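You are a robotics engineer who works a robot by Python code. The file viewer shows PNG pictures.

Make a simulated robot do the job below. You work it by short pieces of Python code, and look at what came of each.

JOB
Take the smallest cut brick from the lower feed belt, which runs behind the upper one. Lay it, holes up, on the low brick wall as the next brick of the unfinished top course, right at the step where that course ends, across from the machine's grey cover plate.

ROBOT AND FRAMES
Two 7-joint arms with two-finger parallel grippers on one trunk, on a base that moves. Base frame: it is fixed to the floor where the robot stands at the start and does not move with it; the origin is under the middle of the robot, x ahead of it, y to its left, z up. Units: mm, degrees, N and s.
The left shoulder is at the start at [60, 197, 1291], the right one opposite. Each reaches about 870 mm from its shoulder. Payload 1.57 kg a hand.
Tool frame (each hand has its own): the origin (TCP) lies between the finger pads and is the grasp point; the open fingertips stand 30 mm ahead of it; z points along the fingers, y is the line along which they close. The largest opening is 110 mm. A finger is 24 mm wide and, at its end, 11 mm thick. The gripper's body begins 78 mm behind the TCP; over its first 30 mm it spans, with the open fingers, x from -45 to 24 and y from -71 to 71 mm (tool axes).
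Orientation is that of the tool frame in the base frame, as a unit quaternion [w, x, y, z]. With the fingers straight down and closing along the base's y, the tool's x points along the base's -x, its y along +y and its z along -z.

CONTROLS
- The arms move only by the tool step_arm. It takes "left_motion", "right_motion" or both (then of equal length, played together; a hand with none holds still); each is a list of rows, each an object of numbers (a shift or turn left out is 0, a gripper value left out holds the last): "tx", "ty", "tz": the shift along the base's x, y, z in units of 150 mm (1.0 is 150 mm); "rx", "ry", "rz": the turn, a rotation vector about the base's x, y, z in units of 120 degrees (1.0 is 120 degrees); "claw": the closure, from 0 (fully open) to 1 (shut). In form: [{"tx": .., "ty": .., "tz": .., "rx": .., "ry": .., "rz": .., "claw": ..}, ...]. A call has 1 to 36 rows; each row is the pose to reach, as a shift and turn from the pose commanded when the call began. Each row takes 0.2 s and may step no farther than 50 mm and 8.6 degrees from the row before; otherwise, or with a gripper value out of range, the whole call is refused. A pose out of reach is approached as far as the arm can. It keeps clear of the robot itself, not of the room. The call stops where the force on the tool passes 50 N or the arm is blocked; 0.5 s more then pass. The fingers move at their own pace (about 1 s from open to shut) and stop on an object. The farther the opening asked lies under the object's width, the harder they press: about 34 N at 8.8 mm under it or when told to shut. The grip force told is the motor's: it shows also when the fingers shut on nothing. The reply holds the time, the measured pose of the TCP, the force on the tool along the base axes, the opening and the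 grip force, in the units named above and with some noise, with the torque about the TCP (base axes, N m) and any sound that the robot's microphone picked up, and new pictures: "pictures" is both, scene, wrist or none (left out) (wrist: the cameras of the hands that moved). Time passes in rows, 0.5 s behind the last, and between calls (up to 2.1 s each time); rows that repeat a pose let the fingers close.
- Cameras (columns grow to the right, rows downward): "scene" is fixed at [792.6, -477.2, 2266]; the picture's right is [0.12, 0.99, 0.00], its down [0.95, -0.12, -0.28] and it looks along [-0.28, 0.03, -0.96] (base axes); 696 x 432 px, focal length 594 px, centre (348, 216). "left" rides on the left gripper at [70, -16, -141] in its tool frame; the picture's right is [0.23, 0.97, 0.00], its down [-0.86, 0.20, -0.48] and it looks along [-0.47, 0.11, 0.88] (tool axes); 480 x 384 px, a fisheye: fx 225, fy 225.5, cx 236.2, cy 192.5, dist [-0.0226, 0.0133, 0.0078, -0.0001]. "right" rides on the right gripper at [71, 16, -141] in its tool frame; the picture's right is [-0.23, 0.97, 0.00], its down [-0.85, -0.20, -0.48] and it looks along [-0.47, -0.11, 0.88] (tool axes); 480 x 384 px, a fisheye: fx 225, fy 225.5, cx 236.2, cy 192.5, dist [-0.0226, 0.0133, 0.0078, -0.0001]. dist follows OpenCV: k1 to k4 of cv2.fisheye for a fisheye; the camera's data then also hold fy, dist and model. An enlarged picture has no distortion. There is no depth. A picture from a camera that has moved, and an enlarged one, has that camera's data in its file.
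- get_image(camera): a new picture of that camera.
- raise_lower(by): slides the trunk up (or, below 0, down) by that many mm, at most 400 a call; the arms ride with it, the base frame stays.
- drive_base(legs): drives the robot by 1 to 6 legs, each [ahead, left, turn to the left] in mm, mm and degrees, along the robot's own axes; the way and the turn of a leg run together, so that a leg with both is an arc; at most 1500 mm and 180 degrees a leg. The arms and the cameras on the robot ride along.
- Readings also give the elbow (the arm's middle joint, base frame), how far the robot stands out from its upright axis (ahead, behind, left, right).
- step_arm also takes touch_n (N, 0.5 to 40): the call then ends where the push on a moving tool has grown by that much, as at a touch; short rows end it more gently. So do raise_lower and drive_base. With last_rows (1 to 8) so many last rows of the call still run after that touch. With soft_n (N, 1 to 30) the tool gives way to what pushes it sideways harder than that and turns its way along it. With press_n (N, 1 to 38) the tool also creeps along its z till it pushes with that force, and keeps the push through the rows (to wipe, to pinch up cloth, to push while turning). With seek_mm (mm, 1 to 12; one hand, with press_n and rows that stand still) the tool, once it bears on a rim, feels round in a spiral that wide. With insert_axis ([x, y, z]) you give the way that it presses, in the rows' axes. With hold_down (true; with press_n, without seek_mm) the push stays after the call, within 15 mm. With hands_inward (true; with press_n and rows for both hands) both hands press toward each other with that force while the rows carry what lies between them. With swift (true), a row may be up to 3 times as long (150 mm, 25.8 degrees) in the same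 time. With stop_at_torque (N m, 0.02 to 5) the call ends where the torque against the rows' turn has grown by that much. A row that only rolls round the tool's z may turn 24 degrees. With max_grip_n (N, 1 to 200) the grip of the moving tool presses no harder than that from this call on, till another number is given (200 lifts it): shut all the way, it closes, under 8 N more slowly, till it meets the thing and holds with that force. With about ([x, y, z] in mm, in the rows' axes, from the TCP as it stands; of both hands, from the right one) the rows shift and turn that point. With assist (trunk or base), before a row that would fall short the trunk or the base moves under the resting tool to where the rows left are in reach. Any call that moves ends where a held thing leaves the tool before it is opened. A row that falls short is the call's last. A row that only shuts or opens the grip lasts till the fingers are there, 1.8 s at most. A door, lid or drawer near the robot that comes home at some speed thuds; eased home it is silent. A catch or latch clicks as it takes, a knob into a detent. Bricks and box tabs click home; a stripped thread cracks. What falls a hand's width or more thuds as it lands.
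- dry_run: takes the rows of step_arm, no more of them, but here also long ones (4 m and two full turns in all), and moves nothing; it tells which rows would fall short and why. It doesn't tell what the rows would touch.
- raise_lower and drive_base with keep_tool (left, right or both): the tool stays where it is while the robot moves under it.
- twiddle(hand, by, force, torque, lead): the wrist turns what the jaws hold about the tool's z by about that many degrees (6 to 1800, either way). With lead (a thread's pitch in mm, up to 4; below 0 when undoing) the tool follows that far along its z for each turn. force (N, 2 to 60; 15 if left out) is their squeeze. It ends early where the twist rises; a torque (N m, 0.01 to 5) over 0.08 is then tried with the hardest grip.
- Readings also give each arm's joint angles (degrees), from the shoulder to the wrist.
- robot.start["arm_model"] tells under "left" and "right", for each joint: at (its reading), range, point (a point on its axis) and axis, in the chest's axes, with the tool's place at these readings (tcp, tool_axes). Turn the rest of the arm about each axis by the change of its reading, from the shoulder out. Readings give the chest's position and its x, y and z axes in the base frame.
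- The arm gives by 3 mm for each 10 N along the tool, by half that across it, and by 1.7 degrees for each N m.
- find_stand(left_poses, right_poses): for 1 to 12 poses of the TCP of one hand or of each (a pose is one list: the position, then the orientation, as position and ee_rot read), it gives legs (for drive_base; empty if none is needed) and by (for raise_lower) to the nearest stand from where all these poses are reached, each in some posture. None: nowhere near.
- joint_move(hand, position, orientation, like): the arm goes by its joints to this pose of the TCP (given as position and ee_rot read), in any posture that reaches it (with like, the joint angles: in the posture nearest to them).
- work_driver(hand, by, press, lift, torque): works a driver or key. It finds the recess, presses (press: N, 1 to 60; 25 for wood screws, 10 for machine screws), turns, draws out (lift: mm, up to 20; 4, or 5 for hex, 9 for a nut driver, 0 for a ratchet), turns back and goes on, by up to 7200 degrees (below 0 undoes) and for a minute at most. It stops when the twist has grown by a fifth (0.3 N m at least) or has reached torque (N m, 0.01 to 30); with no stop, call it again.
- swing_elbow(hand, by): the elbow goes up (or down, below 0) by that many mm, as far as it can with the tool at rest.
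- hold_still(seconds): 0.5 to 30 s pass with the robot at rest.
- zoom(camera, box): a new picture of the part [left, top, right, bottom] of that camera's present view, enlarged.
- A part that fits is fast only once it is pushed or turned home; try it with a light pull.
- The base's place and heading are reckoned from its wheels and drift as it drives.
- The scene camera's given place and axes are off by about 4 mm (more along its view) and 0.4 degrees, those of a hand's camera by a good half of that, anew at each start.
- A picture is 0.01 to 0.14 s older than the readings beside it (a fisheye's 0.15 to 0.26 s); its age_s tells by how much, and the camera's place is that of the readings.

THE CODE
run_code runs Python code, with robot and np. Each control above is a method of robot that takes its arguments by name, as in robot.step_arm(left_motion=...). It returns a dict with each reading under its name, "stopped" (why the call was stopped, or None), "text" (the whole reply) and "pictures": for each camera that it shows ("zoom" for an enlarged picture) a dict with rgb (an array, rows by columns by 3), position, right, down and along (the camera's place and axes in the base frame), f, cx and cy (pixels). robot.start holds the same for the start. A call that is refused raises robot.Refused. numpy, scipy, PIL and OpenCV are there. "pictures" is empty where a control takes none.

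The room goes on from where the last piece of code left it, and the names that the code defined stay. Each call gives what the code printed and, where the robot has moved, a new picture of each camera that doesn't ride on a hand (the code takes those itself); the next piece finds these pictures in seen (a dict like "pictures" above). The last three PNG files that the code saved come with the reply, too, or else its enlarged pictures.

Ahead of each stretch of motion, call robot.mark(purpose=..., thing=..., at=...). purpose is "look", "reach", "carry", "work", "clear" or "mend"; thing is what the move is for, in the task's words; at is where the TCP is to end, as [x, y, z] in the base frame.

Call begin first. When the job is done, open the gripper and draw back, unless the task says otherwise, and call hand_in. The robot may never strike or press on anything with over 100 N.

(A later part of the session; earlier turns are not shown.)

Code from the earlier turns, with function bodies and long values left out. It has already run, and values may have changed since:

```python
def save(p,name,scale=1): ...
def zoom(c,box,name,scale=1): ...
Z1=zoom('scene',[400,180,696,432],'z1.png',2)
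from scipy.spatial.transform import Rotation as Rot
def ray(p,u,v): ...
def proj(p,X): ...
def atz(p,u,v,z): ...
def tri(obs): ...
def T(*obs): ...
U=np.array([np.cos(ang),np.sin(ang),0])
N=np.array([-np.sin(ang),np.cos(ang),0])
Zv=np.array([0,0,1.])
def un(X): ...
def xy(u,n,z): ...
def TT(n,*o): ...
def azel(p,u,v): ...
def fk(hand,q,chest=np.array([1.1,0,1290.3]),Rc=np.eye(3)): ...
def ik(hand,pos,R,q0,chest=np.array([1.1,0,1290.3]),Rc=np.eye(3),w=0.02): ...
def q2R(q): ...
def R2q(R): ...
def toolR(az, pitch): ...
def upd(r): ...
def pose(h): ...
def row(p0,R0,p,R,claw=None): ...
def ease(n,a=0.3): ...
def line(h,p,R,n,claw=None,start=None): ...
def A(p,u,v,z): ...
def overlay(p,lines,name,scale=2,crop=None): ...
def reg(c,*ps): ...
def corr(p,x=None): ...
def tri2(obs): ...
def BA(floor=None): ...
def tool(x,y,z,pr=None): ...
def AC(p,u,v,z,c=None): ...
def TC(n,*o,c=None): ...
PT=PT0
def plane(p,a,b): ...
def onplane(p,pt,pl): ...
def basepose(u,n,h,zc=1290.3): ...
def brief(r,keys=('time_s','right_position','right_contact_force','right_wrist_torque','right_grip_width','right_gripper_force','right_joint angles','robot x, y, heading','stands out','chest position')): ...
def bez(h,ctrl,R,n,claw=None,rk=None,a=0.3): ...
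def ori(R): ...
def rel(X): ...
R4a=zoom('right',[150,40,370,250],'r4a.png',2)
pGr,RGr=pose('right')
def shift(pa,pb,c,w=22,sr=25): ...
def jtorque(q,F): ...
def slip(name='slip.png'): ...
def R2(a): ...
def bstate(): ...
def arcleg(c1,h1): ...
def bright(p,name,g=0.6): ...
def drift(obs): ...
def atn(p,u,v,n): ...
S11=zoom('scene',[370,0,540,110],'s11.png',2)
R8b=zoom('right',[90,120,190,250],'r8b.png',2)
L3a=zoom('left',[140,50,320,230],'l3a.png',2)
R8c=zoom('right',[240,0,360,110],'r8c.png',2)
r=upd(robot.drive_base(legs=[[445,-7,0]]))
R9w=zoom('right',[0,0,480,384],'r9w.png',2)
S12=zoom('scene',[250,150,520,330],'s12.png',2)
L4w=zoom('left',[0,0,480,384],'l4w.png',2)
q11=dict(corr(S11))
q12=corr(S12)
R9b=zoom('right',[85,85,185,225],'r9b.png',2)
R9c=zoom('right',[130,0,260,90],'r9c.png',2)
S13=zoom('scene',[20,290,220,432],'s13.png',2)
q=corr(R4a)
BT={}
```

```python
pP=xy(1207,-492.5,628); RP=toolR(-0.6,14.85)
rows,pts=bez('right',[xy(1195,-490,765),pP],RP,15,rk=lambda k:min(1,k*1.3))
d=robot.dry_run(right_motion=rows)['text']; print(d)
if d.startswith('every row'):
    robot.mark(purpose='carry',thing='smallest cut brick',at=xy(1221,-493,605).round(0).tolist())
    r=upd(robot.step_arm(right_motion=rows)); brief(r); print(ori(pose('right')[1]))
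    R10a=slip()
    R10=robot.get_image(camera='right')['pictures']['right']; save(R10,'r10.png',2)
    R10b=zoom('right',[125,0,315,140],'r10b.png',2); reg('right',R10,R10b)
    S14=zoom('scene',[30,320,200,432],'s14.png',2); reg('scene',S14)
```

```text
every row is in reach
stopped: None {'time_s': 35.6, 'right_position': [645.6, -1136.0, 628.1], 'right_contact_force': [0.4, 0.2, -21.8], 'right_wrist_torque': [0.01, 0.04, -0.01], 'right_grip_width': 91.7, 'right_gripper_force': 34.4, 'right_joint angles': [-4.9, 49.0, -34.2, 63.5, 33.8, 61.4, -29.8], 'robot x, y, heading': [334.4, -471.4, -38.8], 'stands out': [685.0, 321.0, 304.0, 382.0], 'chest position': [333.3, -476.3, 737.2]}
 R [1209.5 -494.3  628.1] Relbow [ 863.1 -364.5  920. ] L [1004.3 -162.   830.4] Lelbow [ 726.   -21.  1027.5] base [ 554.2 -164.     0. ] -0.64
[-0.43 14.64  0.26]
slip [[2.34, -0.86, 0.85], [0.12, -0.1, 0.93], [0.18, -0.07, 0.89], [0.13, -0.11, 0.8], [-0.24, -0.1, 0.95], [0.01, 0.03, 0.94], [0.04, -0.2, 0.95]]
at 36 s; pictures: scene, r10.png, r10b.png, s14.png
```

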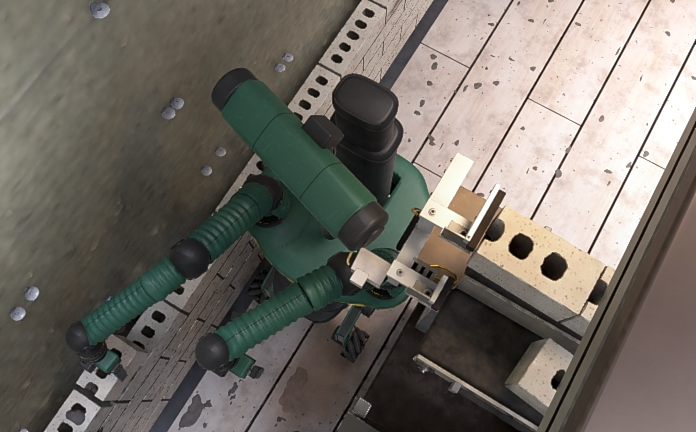

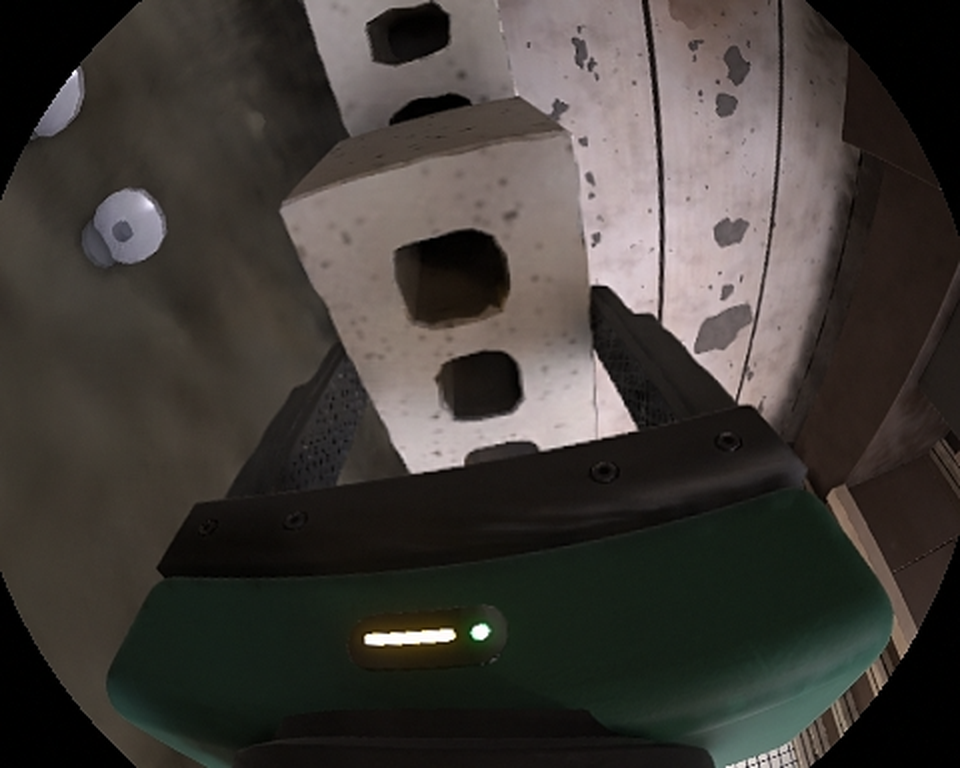

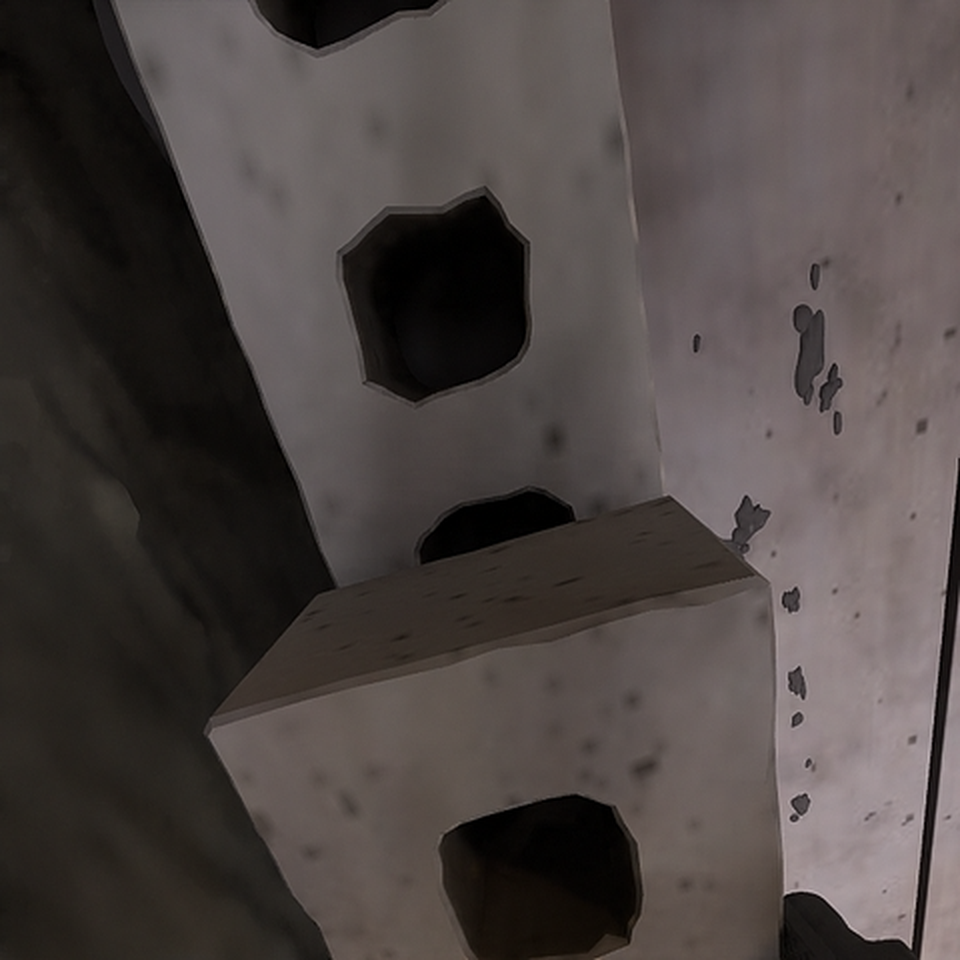

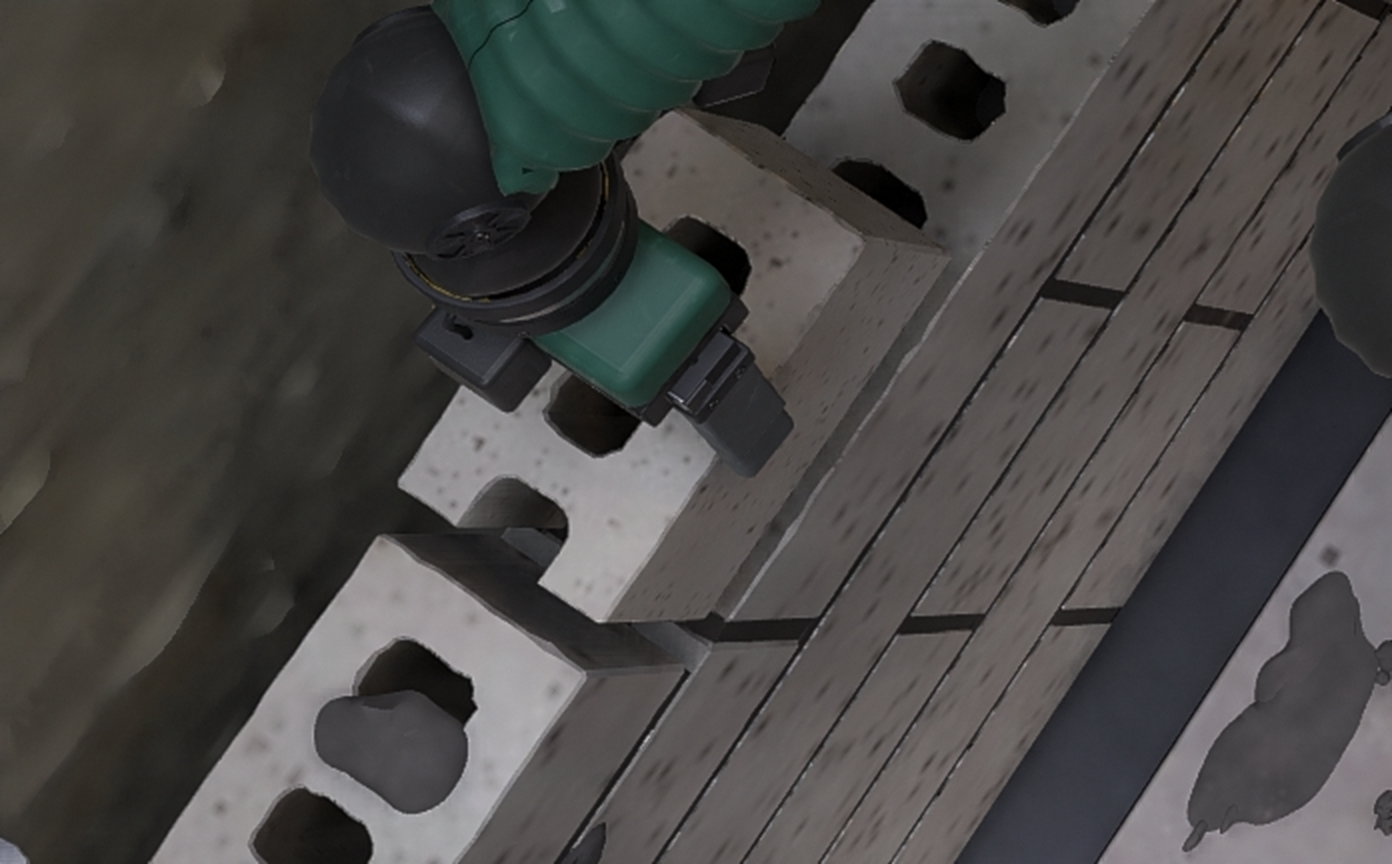

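```python
for n,a,b in [('h4 v1',(569,349),(336,251)),('h4 v2',(527,430),(363,383)),('h4 v3',(690,487),(531,242)),('h4 v4',(685,430),(486,186)),('h5 v',(727,328),(318,57))]:
    TC(n,(R9c,*a),(R10b,*b))
pN,RN=pose('right'); zb=pN[2]-15.1-92
for z in (494,498,502):
    print(z,'back',[AC(R10b,*pt,z).tolist() for pt in[(103,0),(230,320),(334,587)]],'front',[AC(R10b,*pt,z).tolist() for pt in[(611,0),(641,250),(665,490)]])
print('brick bottom',AC(R10b,316,596,zb),AC(R10b,670,496,zb),'top',AC(R10b,205,729,zb+91),AC(R10b,770,585,zb+91))
# scene camera, all in its own frame
for dz in (19,23,27):
    zt=501+92+dz
    print(dz,'brick top',[AC(S14,*pt,zt).tolist() for pt in[(398,485),(603,622),(864,238),(675,110)]],'bottom',[AC(S14,*pt,zt-92).tolist() for pt in[(950,255),(700,621)]])
print('step',[AC(S14,*pt,601).tolist() for pt in[(381,534),(587,671),(470,862),(150,862)]],'bed front',[AC(S14,*pt,501).tolist() for pt in[(727,619),(870,415),(990,243),(1155,0)]])
print('joints',AC(S14,727,619,501),AC(S14,711,643,501))
```

```text
h4 v1 [1081.1 -510.   501.3] [0.5, 0.5]
h4 v2 [1102.  -513.8  498.2] [0.3, 0.3]
h4 v3 [1089.1 -468.7  495.8] [0.1, 0.1]
h4 v4 [1078.9 -475.7  494.9] [0.1, 0.1]
h5 v [1065.  -484.9  571.7] [12.3, 12.3]
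494 back [[1040.0, -540.1, 494.0], [1085.0, -539.9, 494.0], [1139.7, -540.2, 494.0]] front [[1061.4, -444.6, 494.0], [1095.8, -444.7, 494.0], [1140.3, -446.0, 494.0]]
498 back [[1041.1, -539.1, 498.0], [1085.3, -538.9, 498.0], [1139.2, -539.2, 498.0]] front [[1062.2, -445.1, 498.0], [1096.0, -445.2, 498.0], [1139.7, -446.5, 498.0]]
502 back [[1042.2, -538.1, 502.0], [1085.7, -537.9, 502.0], [1138.6, -538.2, 502.0]] front [[1062.9, -445.7, 502.0], [1096.2, -445.7, 502.0], [1139.2, -447.0, 502.0]]
brick bottom [1136.9 -538.7  521. ] [1138.1 -448.4  521. ] top [1137.9 -540.3  612. ] [1140.1 -447.1  612. ]
19 brick top [[1283.9, -530.6, 612.0], [1283.0, -441.0, 612.0], [1131.6, -442.0, 612.0], [1130.8, -526.8, 612.0]] bottom [[1131.9, -441.4, 520.0], [1284.7, -441.4, 520.0]]
23 brick top [[1283.0, -529.0, 616.0], [1282.1, -439.6, 616.0], [1131.1, -440.7, 616.0], [1130.2, -525.3, 616.0]] bottom [[1131.4, -440.1, 524.0], [1283.9, -440.1, 524.0]]
27 brick top [[1282.1, -527.5, 620.0], [1281.3, -438.3, 620.0], [1130.6, -439.3, 620.0], [1129.7, -523.8, 620.0]] bottom [[1130.9, -438.9, 528.0], [1283.0, -438.9, 528.0]]
step [[1302.5, -529.5, 601.0], [1301.3, -439.3, 601.0], [1371.9, -435.1, 601.0], [1429.2, -529.5, 601.0]] bed front [[1283.0, -439.3, 501.0], [1196.9, -438.0, 501.0], [1122.8, -437.1, 501.0], [1016.5, -437.3, 501.0]]
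joints [1283.  -439.3  501. ] [1292.8 -439.1  501. ]
at 36 s; pictures: none, as the robot has not moved
```

```python
RF=toolR(-0.85,14.83); dxy=13.5*U+0.7*N
robot.mark(purpose='carry',thing='smallest cut brick',at=(pN+dxy-23*Zv).round(0).tolist())
rv=Rot.from_matrix(RF@RN.T).as_rotvec()
rows=[row(pN,RN,pN+dxy*k-dz*Zv,Rot.from_rotvec(rv*k).as_matrix()@RN) for k,dz in[(.25,2),(.55,5),(.8,8.5),(.95,12.5),(1,16)]]
rows+=[row(pN,RN,pN+dxy-dz*Zv,RF) for dz in np.arange(18,35,1.5)]
r=upd(robot.step_arm(right_motion=rows,touch_n=12)); brief(r); print(ori(pose('right')[1]))
R11a=slip()
R11b=zoom('right',[125,0,315,140],'r11b.png',2); reg('right',R11b)
S15=zoom('scene',[30,320,200,432],'s15.png',2); reg('scene',S15)
```

```text
stopped: stopped in row 14 (right hand): the force on the tool changed by as much as was asked; the commanded pose now lies on the row's line, as far along as the tool got {'time_s': 39.0, 'right_position': [657.1, -1143.8, 605.3], 'right_contact_force': [-1.0, -0.1, -17.2], 'right_wrist_torque': [0.0, -0.19, -0.04], 'right_grip_width': 91.7, 'right_gripper_force': 33.5, 'right_joint angles': [-4.1, 52.8, -33.2, 60.4, 34.2, 60.1, -28.3], 'robot x, y, heading': [334.3, -471.4, -38.8], 'stands out': [698.0, 321.0, 304.0, 380.0], 'chest position': [333.2, -474.9, 737.0]}
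 R [1223.4 -493.3  605.3] Relbow [ 876.2 -369.1  903.6] L [1003.3 -162.6  832.4] Lelbow [ 726.   -21.  1027.5] base [ 554.1 -164.1    0. ] -0.64
[-0.99 14.8  -0.11]
slip [[-0.02, 0.03, 0.9], [-0.03, 0.06, 0.94], [0.24, -0.04, 0.87], [0.16, -0.03, 0.8], [-0.28, -0.11, 0.96], [-0.06, -0.08, 0.93], [0.03, -0.02, 0.96]]
at 39 s; pictures: scene, slip.png, r11b.png, s15.png
```

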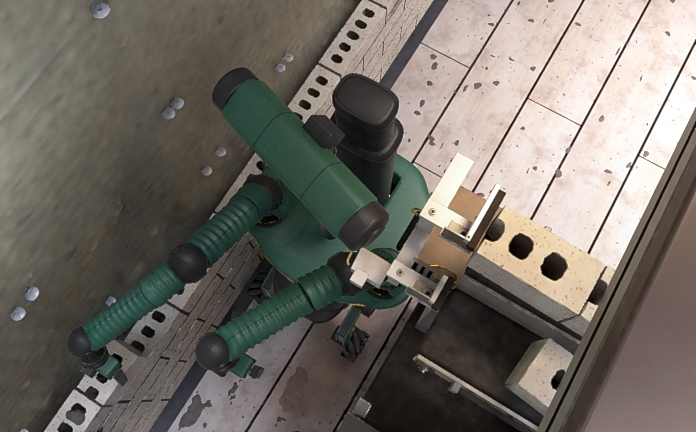

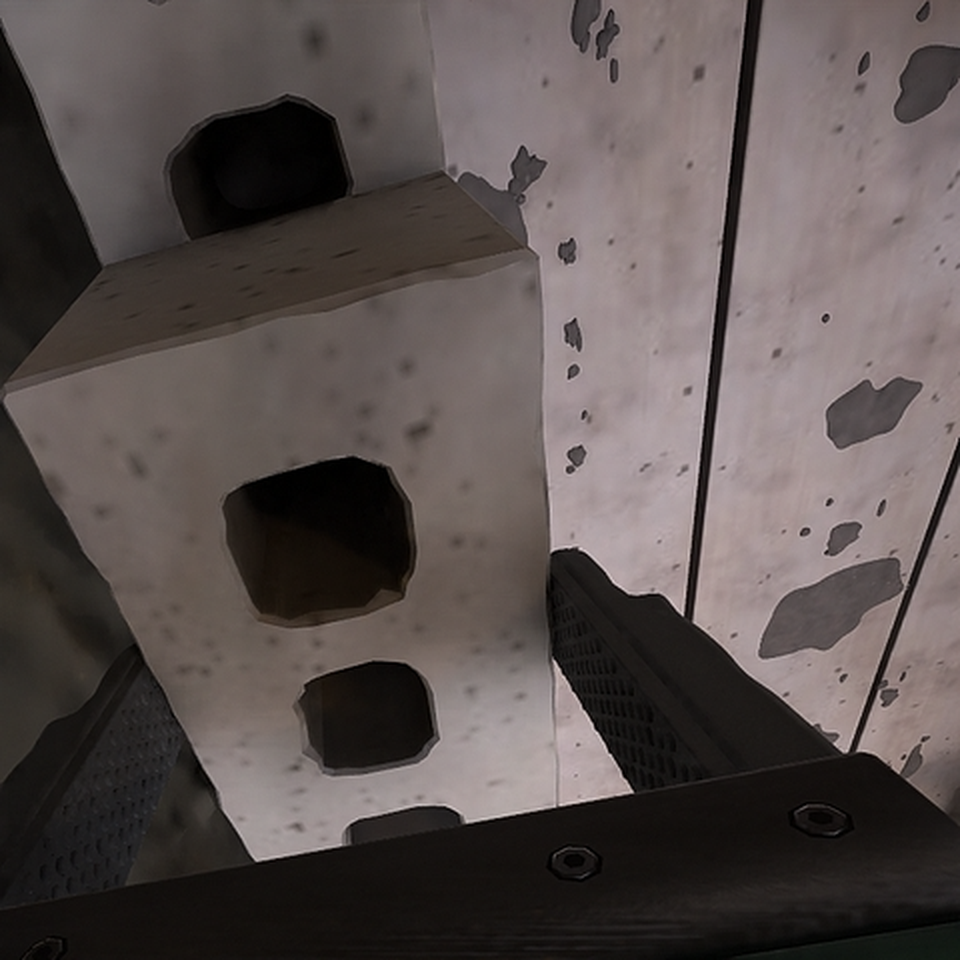

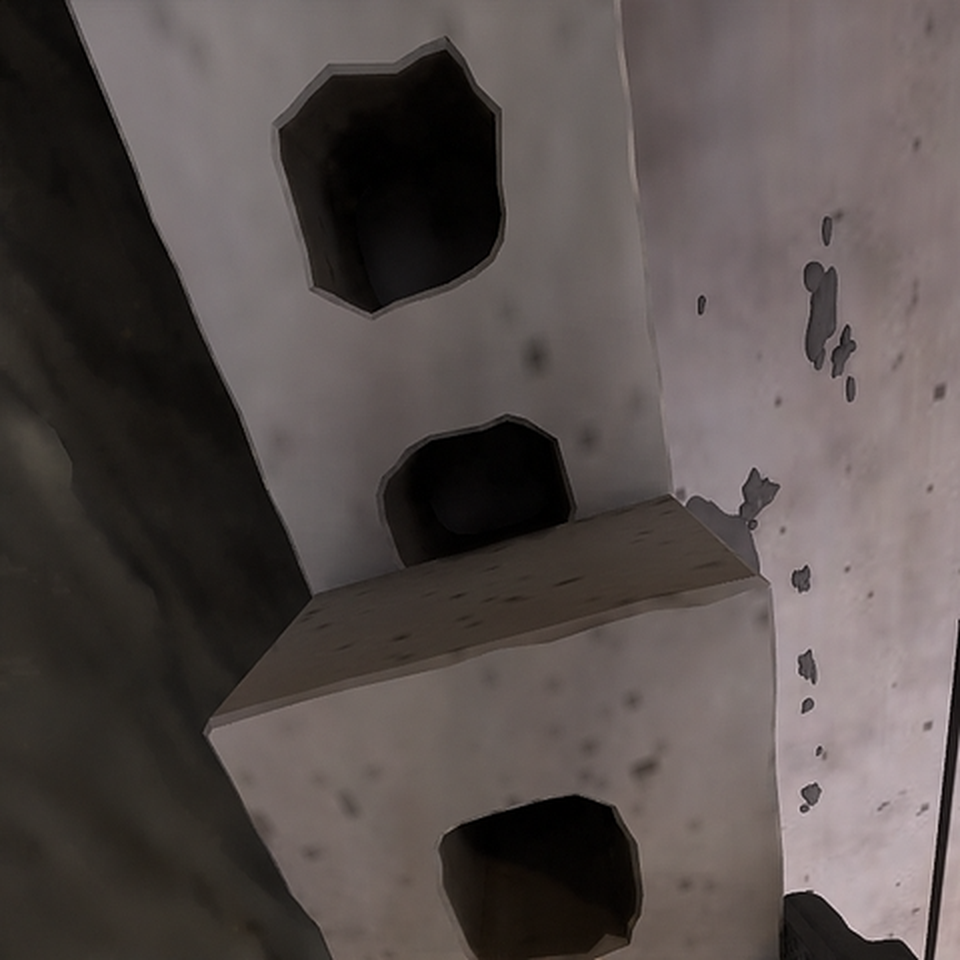

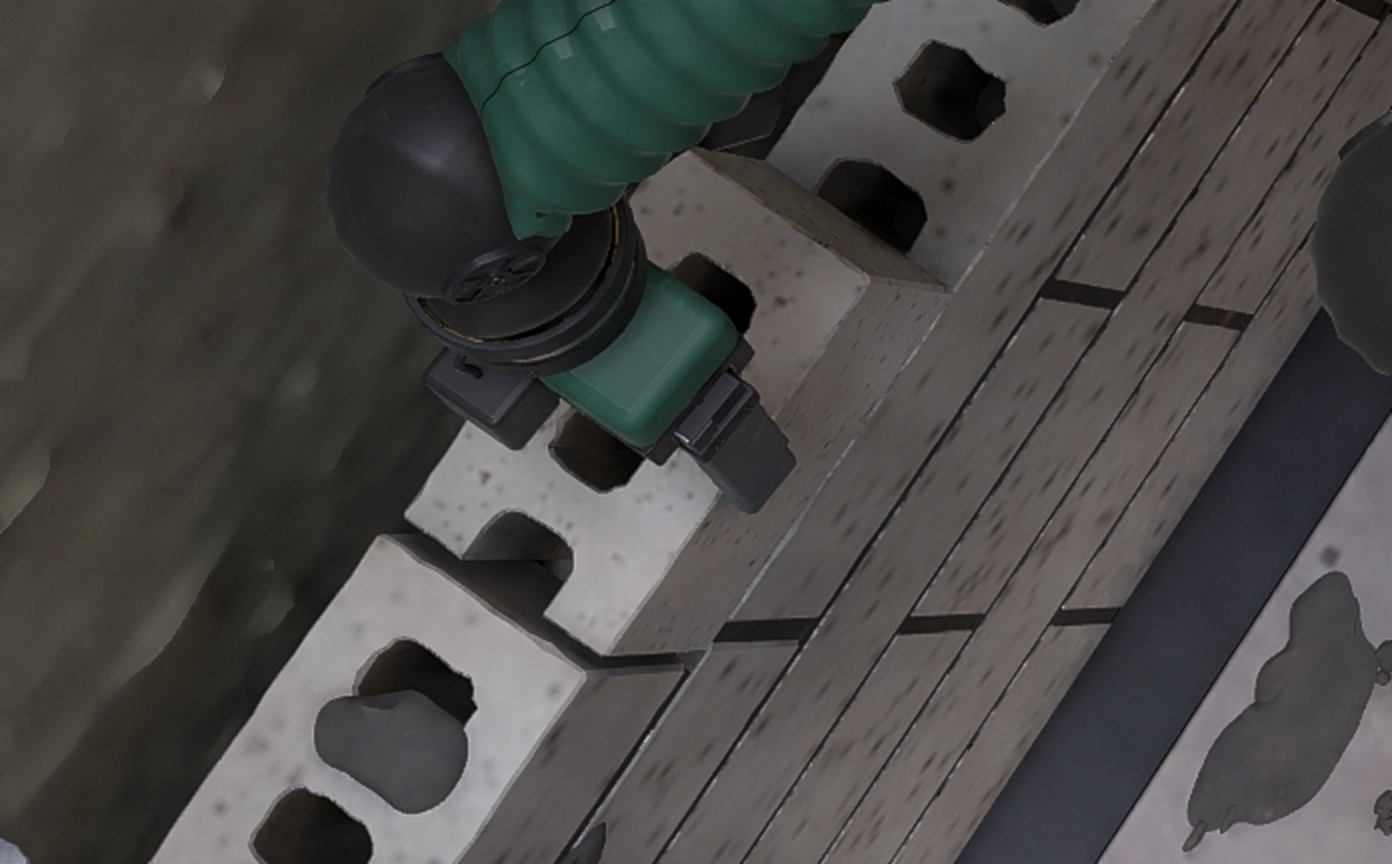

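```python
r=upd(robot.step_arm(right_motion=[dict(tz=-2/150),dict(tz=-4/150)])); brief(r)
if r['right_contact_force'][2]>-14 and not r['stopped']:
    p0,R0=pose('right'); pE=xy(1140,-445,775)
    robot.mark(purpose='clear',thing='smallest cut brick',at=pE.round(0).tolist())
    rows,_=bez('right',[p0+100*Zv-15*U,pE],R0,9,claw=0.0)
    r=upd(robot.step_arm(right_motion=[dict(claw=0.0)]+rows)); brief(r)
R12=robot.get_image(camera='right')['pictures']['right']; save(R12,'r12.png',2)
R12b=zoom('right',[120,60,300,240],'r12b.png',2); reg('right',R12b)
S16=zoom('scene',[30,320,200,432],'s16.png',2); reg('scene',S16)
```

```text
stopped: None {'time_s': 39.5, 'right_position': [657.2, -1143.9, 605.3], 'right_contact_force': [-0.4, 3.0, -9.3], 'right_wrist_torque': [-0.01, 0.39, 0.08], 'right_grip_width': 92.0, 'right_gripper_force': 33.4, 'right_joint angles': [-3.9, 53.0, -33.1, 60.2, 34.3, 60.0, -28.5], 'robot x, y, heading': [334.5, -471.4, -38.8], 'stands out': [698.0, 321.0, 304.0, 380.0], 'chest position': [333.3, -474.3, 737.2]}
 R [1223.5 -493.3  605.3] Relbow [ 875.6 -368.   901.5] L [1002.4 -161.4  831.4] Lelbow [ 726.   -21.  1027.5] base [ 554.3 -164.     0. ] -0.64
stopped: None {'time_s': 44.2, 'right_position': [620.4, -1054.6, 771.1], 'right_contact_force': [0.3, -0.5, 0.1], 'right_wrist_torque': [0.02, 0.0, 0.01], 'right_grip_width': 109.7, 'right_gripper_force': 0.1, 'right_joint angles': [-15.9, 28.1, -38.1, 72.3, 22.0, 70.6, -21.2], 'robot x, y, heading': [334.4, -471.4, -38.8], 'stands out': [614.0, 321.0, 304.0, 343.0], 'chest position': [332.7, -472.1, 738.1]}
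 R [1139.4 -445.9  771.1] Relbow [ 781.7 -338.1 1001.4] L [1001.6 -161.3  831.7] Lelbow [ 728.4  -24.2 1028.7] base [ 554.2 -164.     0. ] -0.64
at 44 s; pictures: scene, r12.png, r12b.png, s16.png
```

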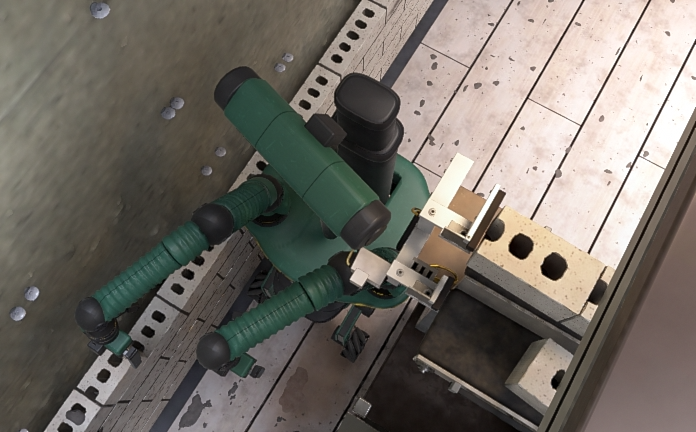

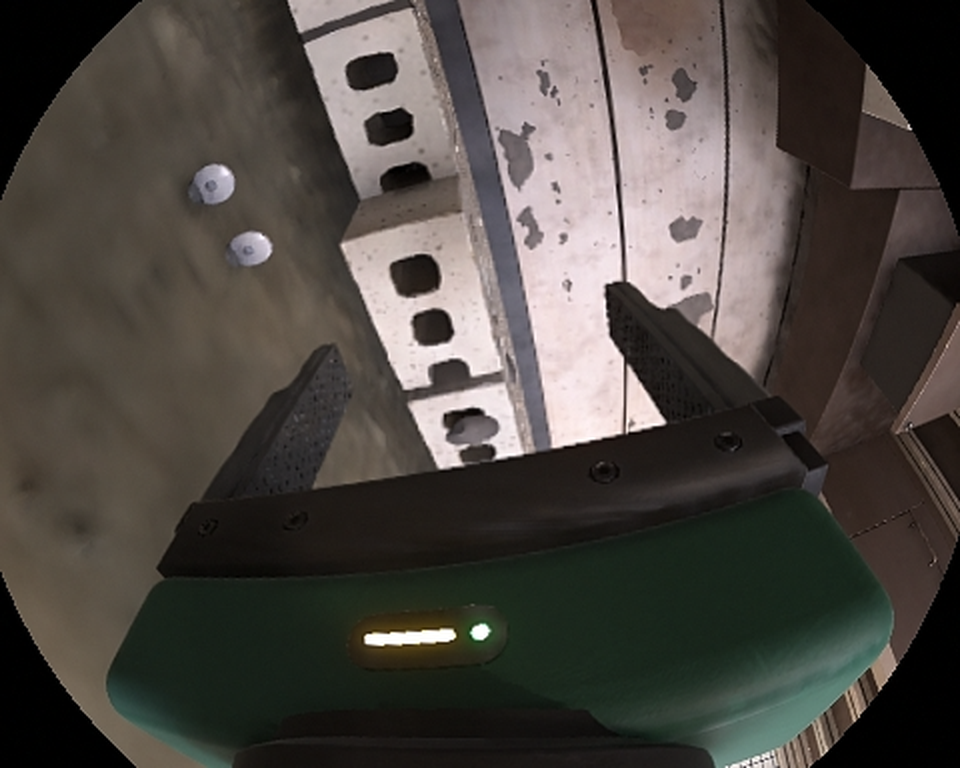

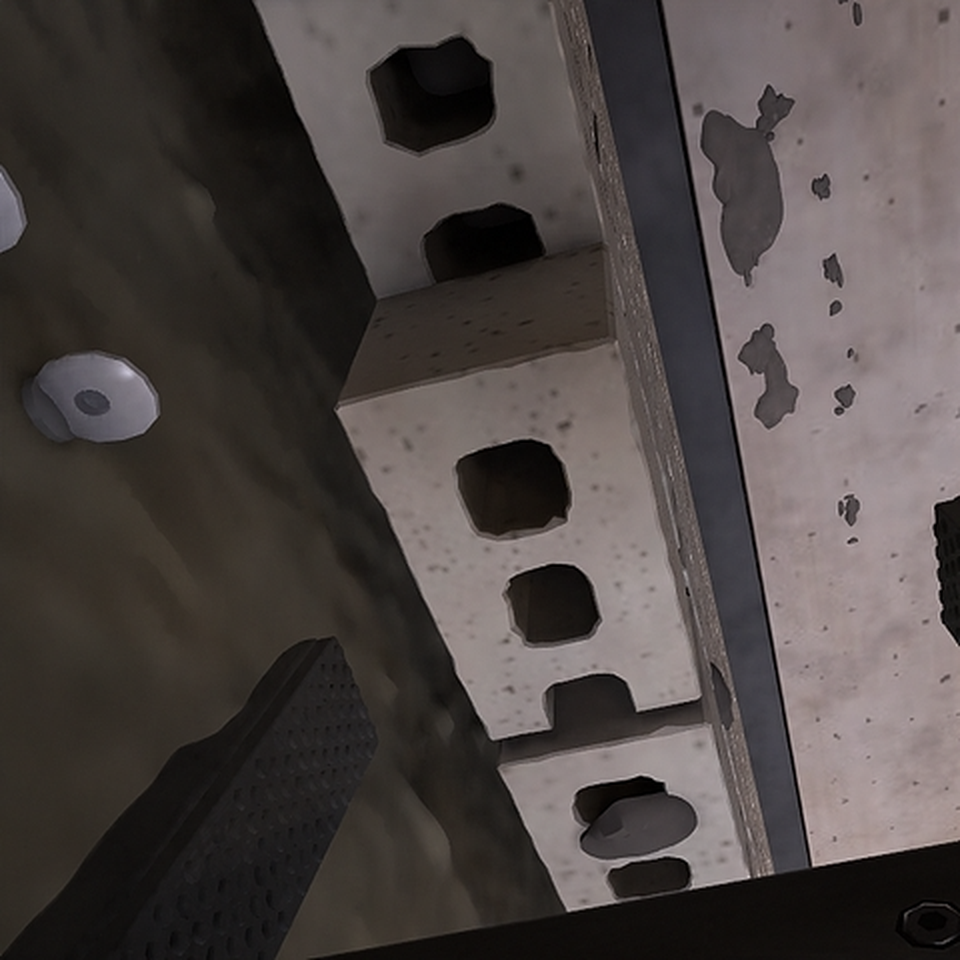

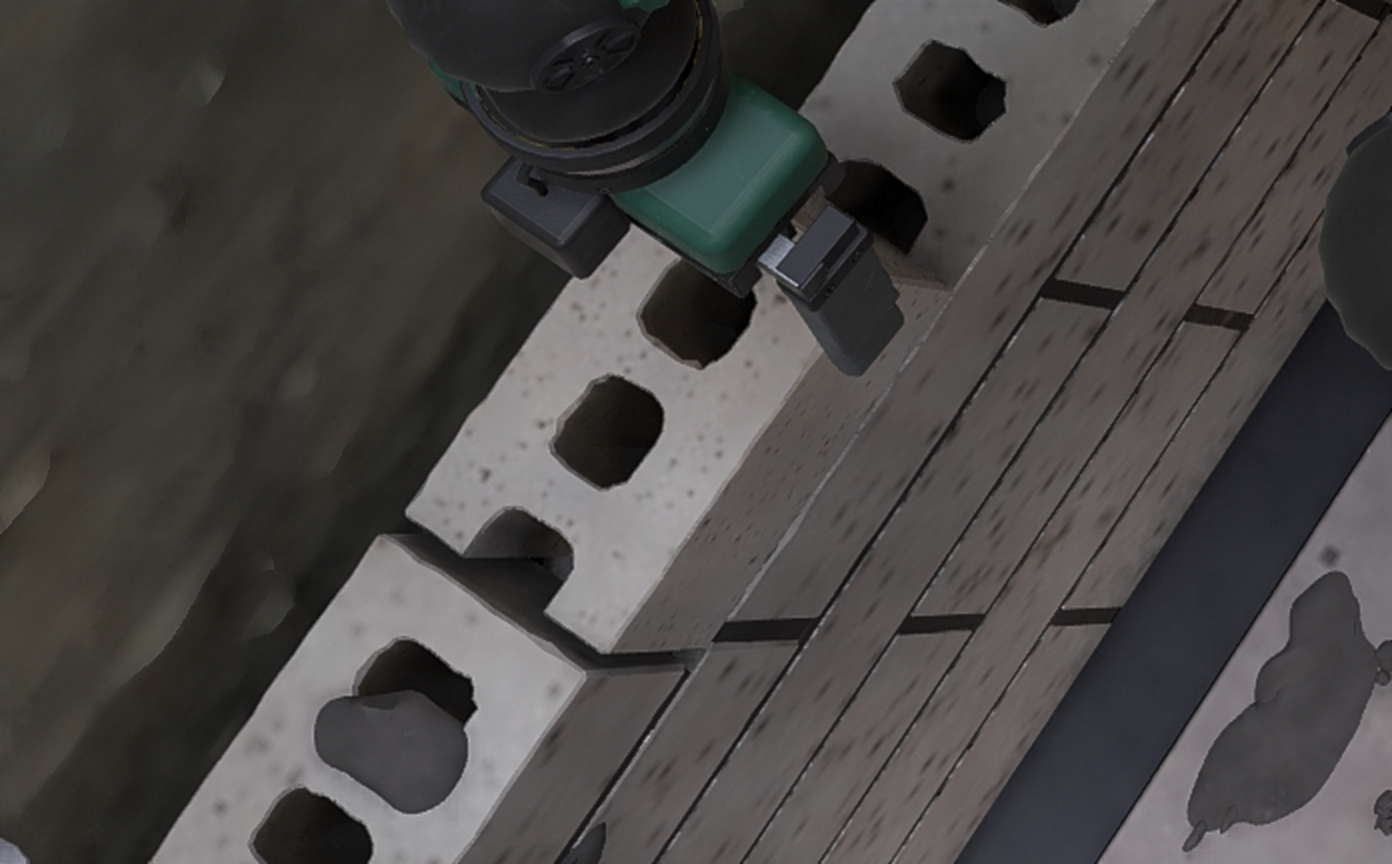

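```python
print('brick',[AC(R12b,*pt,590).tolist() for pt in[(336,408),(615,346),(700,699),(493,740)]])
print('step',[AC(R12b,*pt,599).tolist() for pt in[(497,768),(706,724)]])
print('scene brick',AC(S16,407,514,593),AC(S16,605,652,593),'step',AC(S16,381,534,601),AC(S16,587,671,601))
Zend=zoom('scene',[400,180,696,432],'zend.png',2)
for c in [(396,113),(452,148),(520,195),(455,340),(395,348)]: print(c,shift(Z1,Zend,c,w=14,sr=10))
```

```text
brick [[1150.6, -538.3, 590.0], [1154.7, -447.6, 590.0], [1306.1, -451.1, 590.0], [1303.7, -541.0, 590.0]]
step [[1311.8, -541.6, 599.0], [1312.3, -450.8, 599.0]]
scene brick [1294.2 -529.   593. ] [1294.8 -440.5  593. ] step [1302.5 -529.5  601. ] [1301.3 -439.3  601. ]
(396, 113) [0.1  0.16 0.95]
(452, 148) [-0.1  -0.02  0.91]
(520, 195) [-0.06 -0.14  0.97]
(455, 340) [0.14 0.23 0.98]
(395, 348) [-0.08 -0.2   0.73]
at 44 s; pictures: zend.png
```

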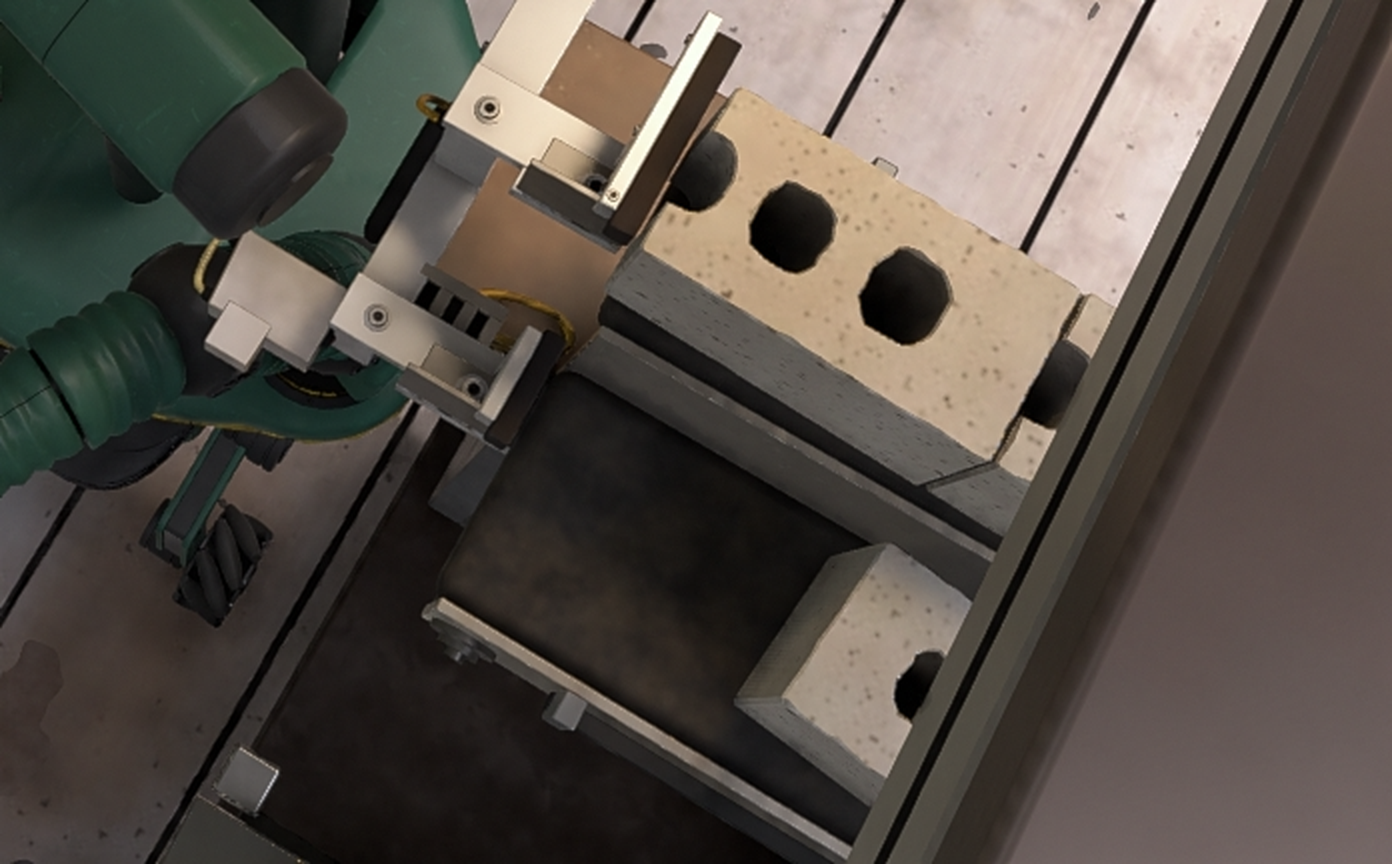

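Request:
hand_in()

```text
Handed in.
```

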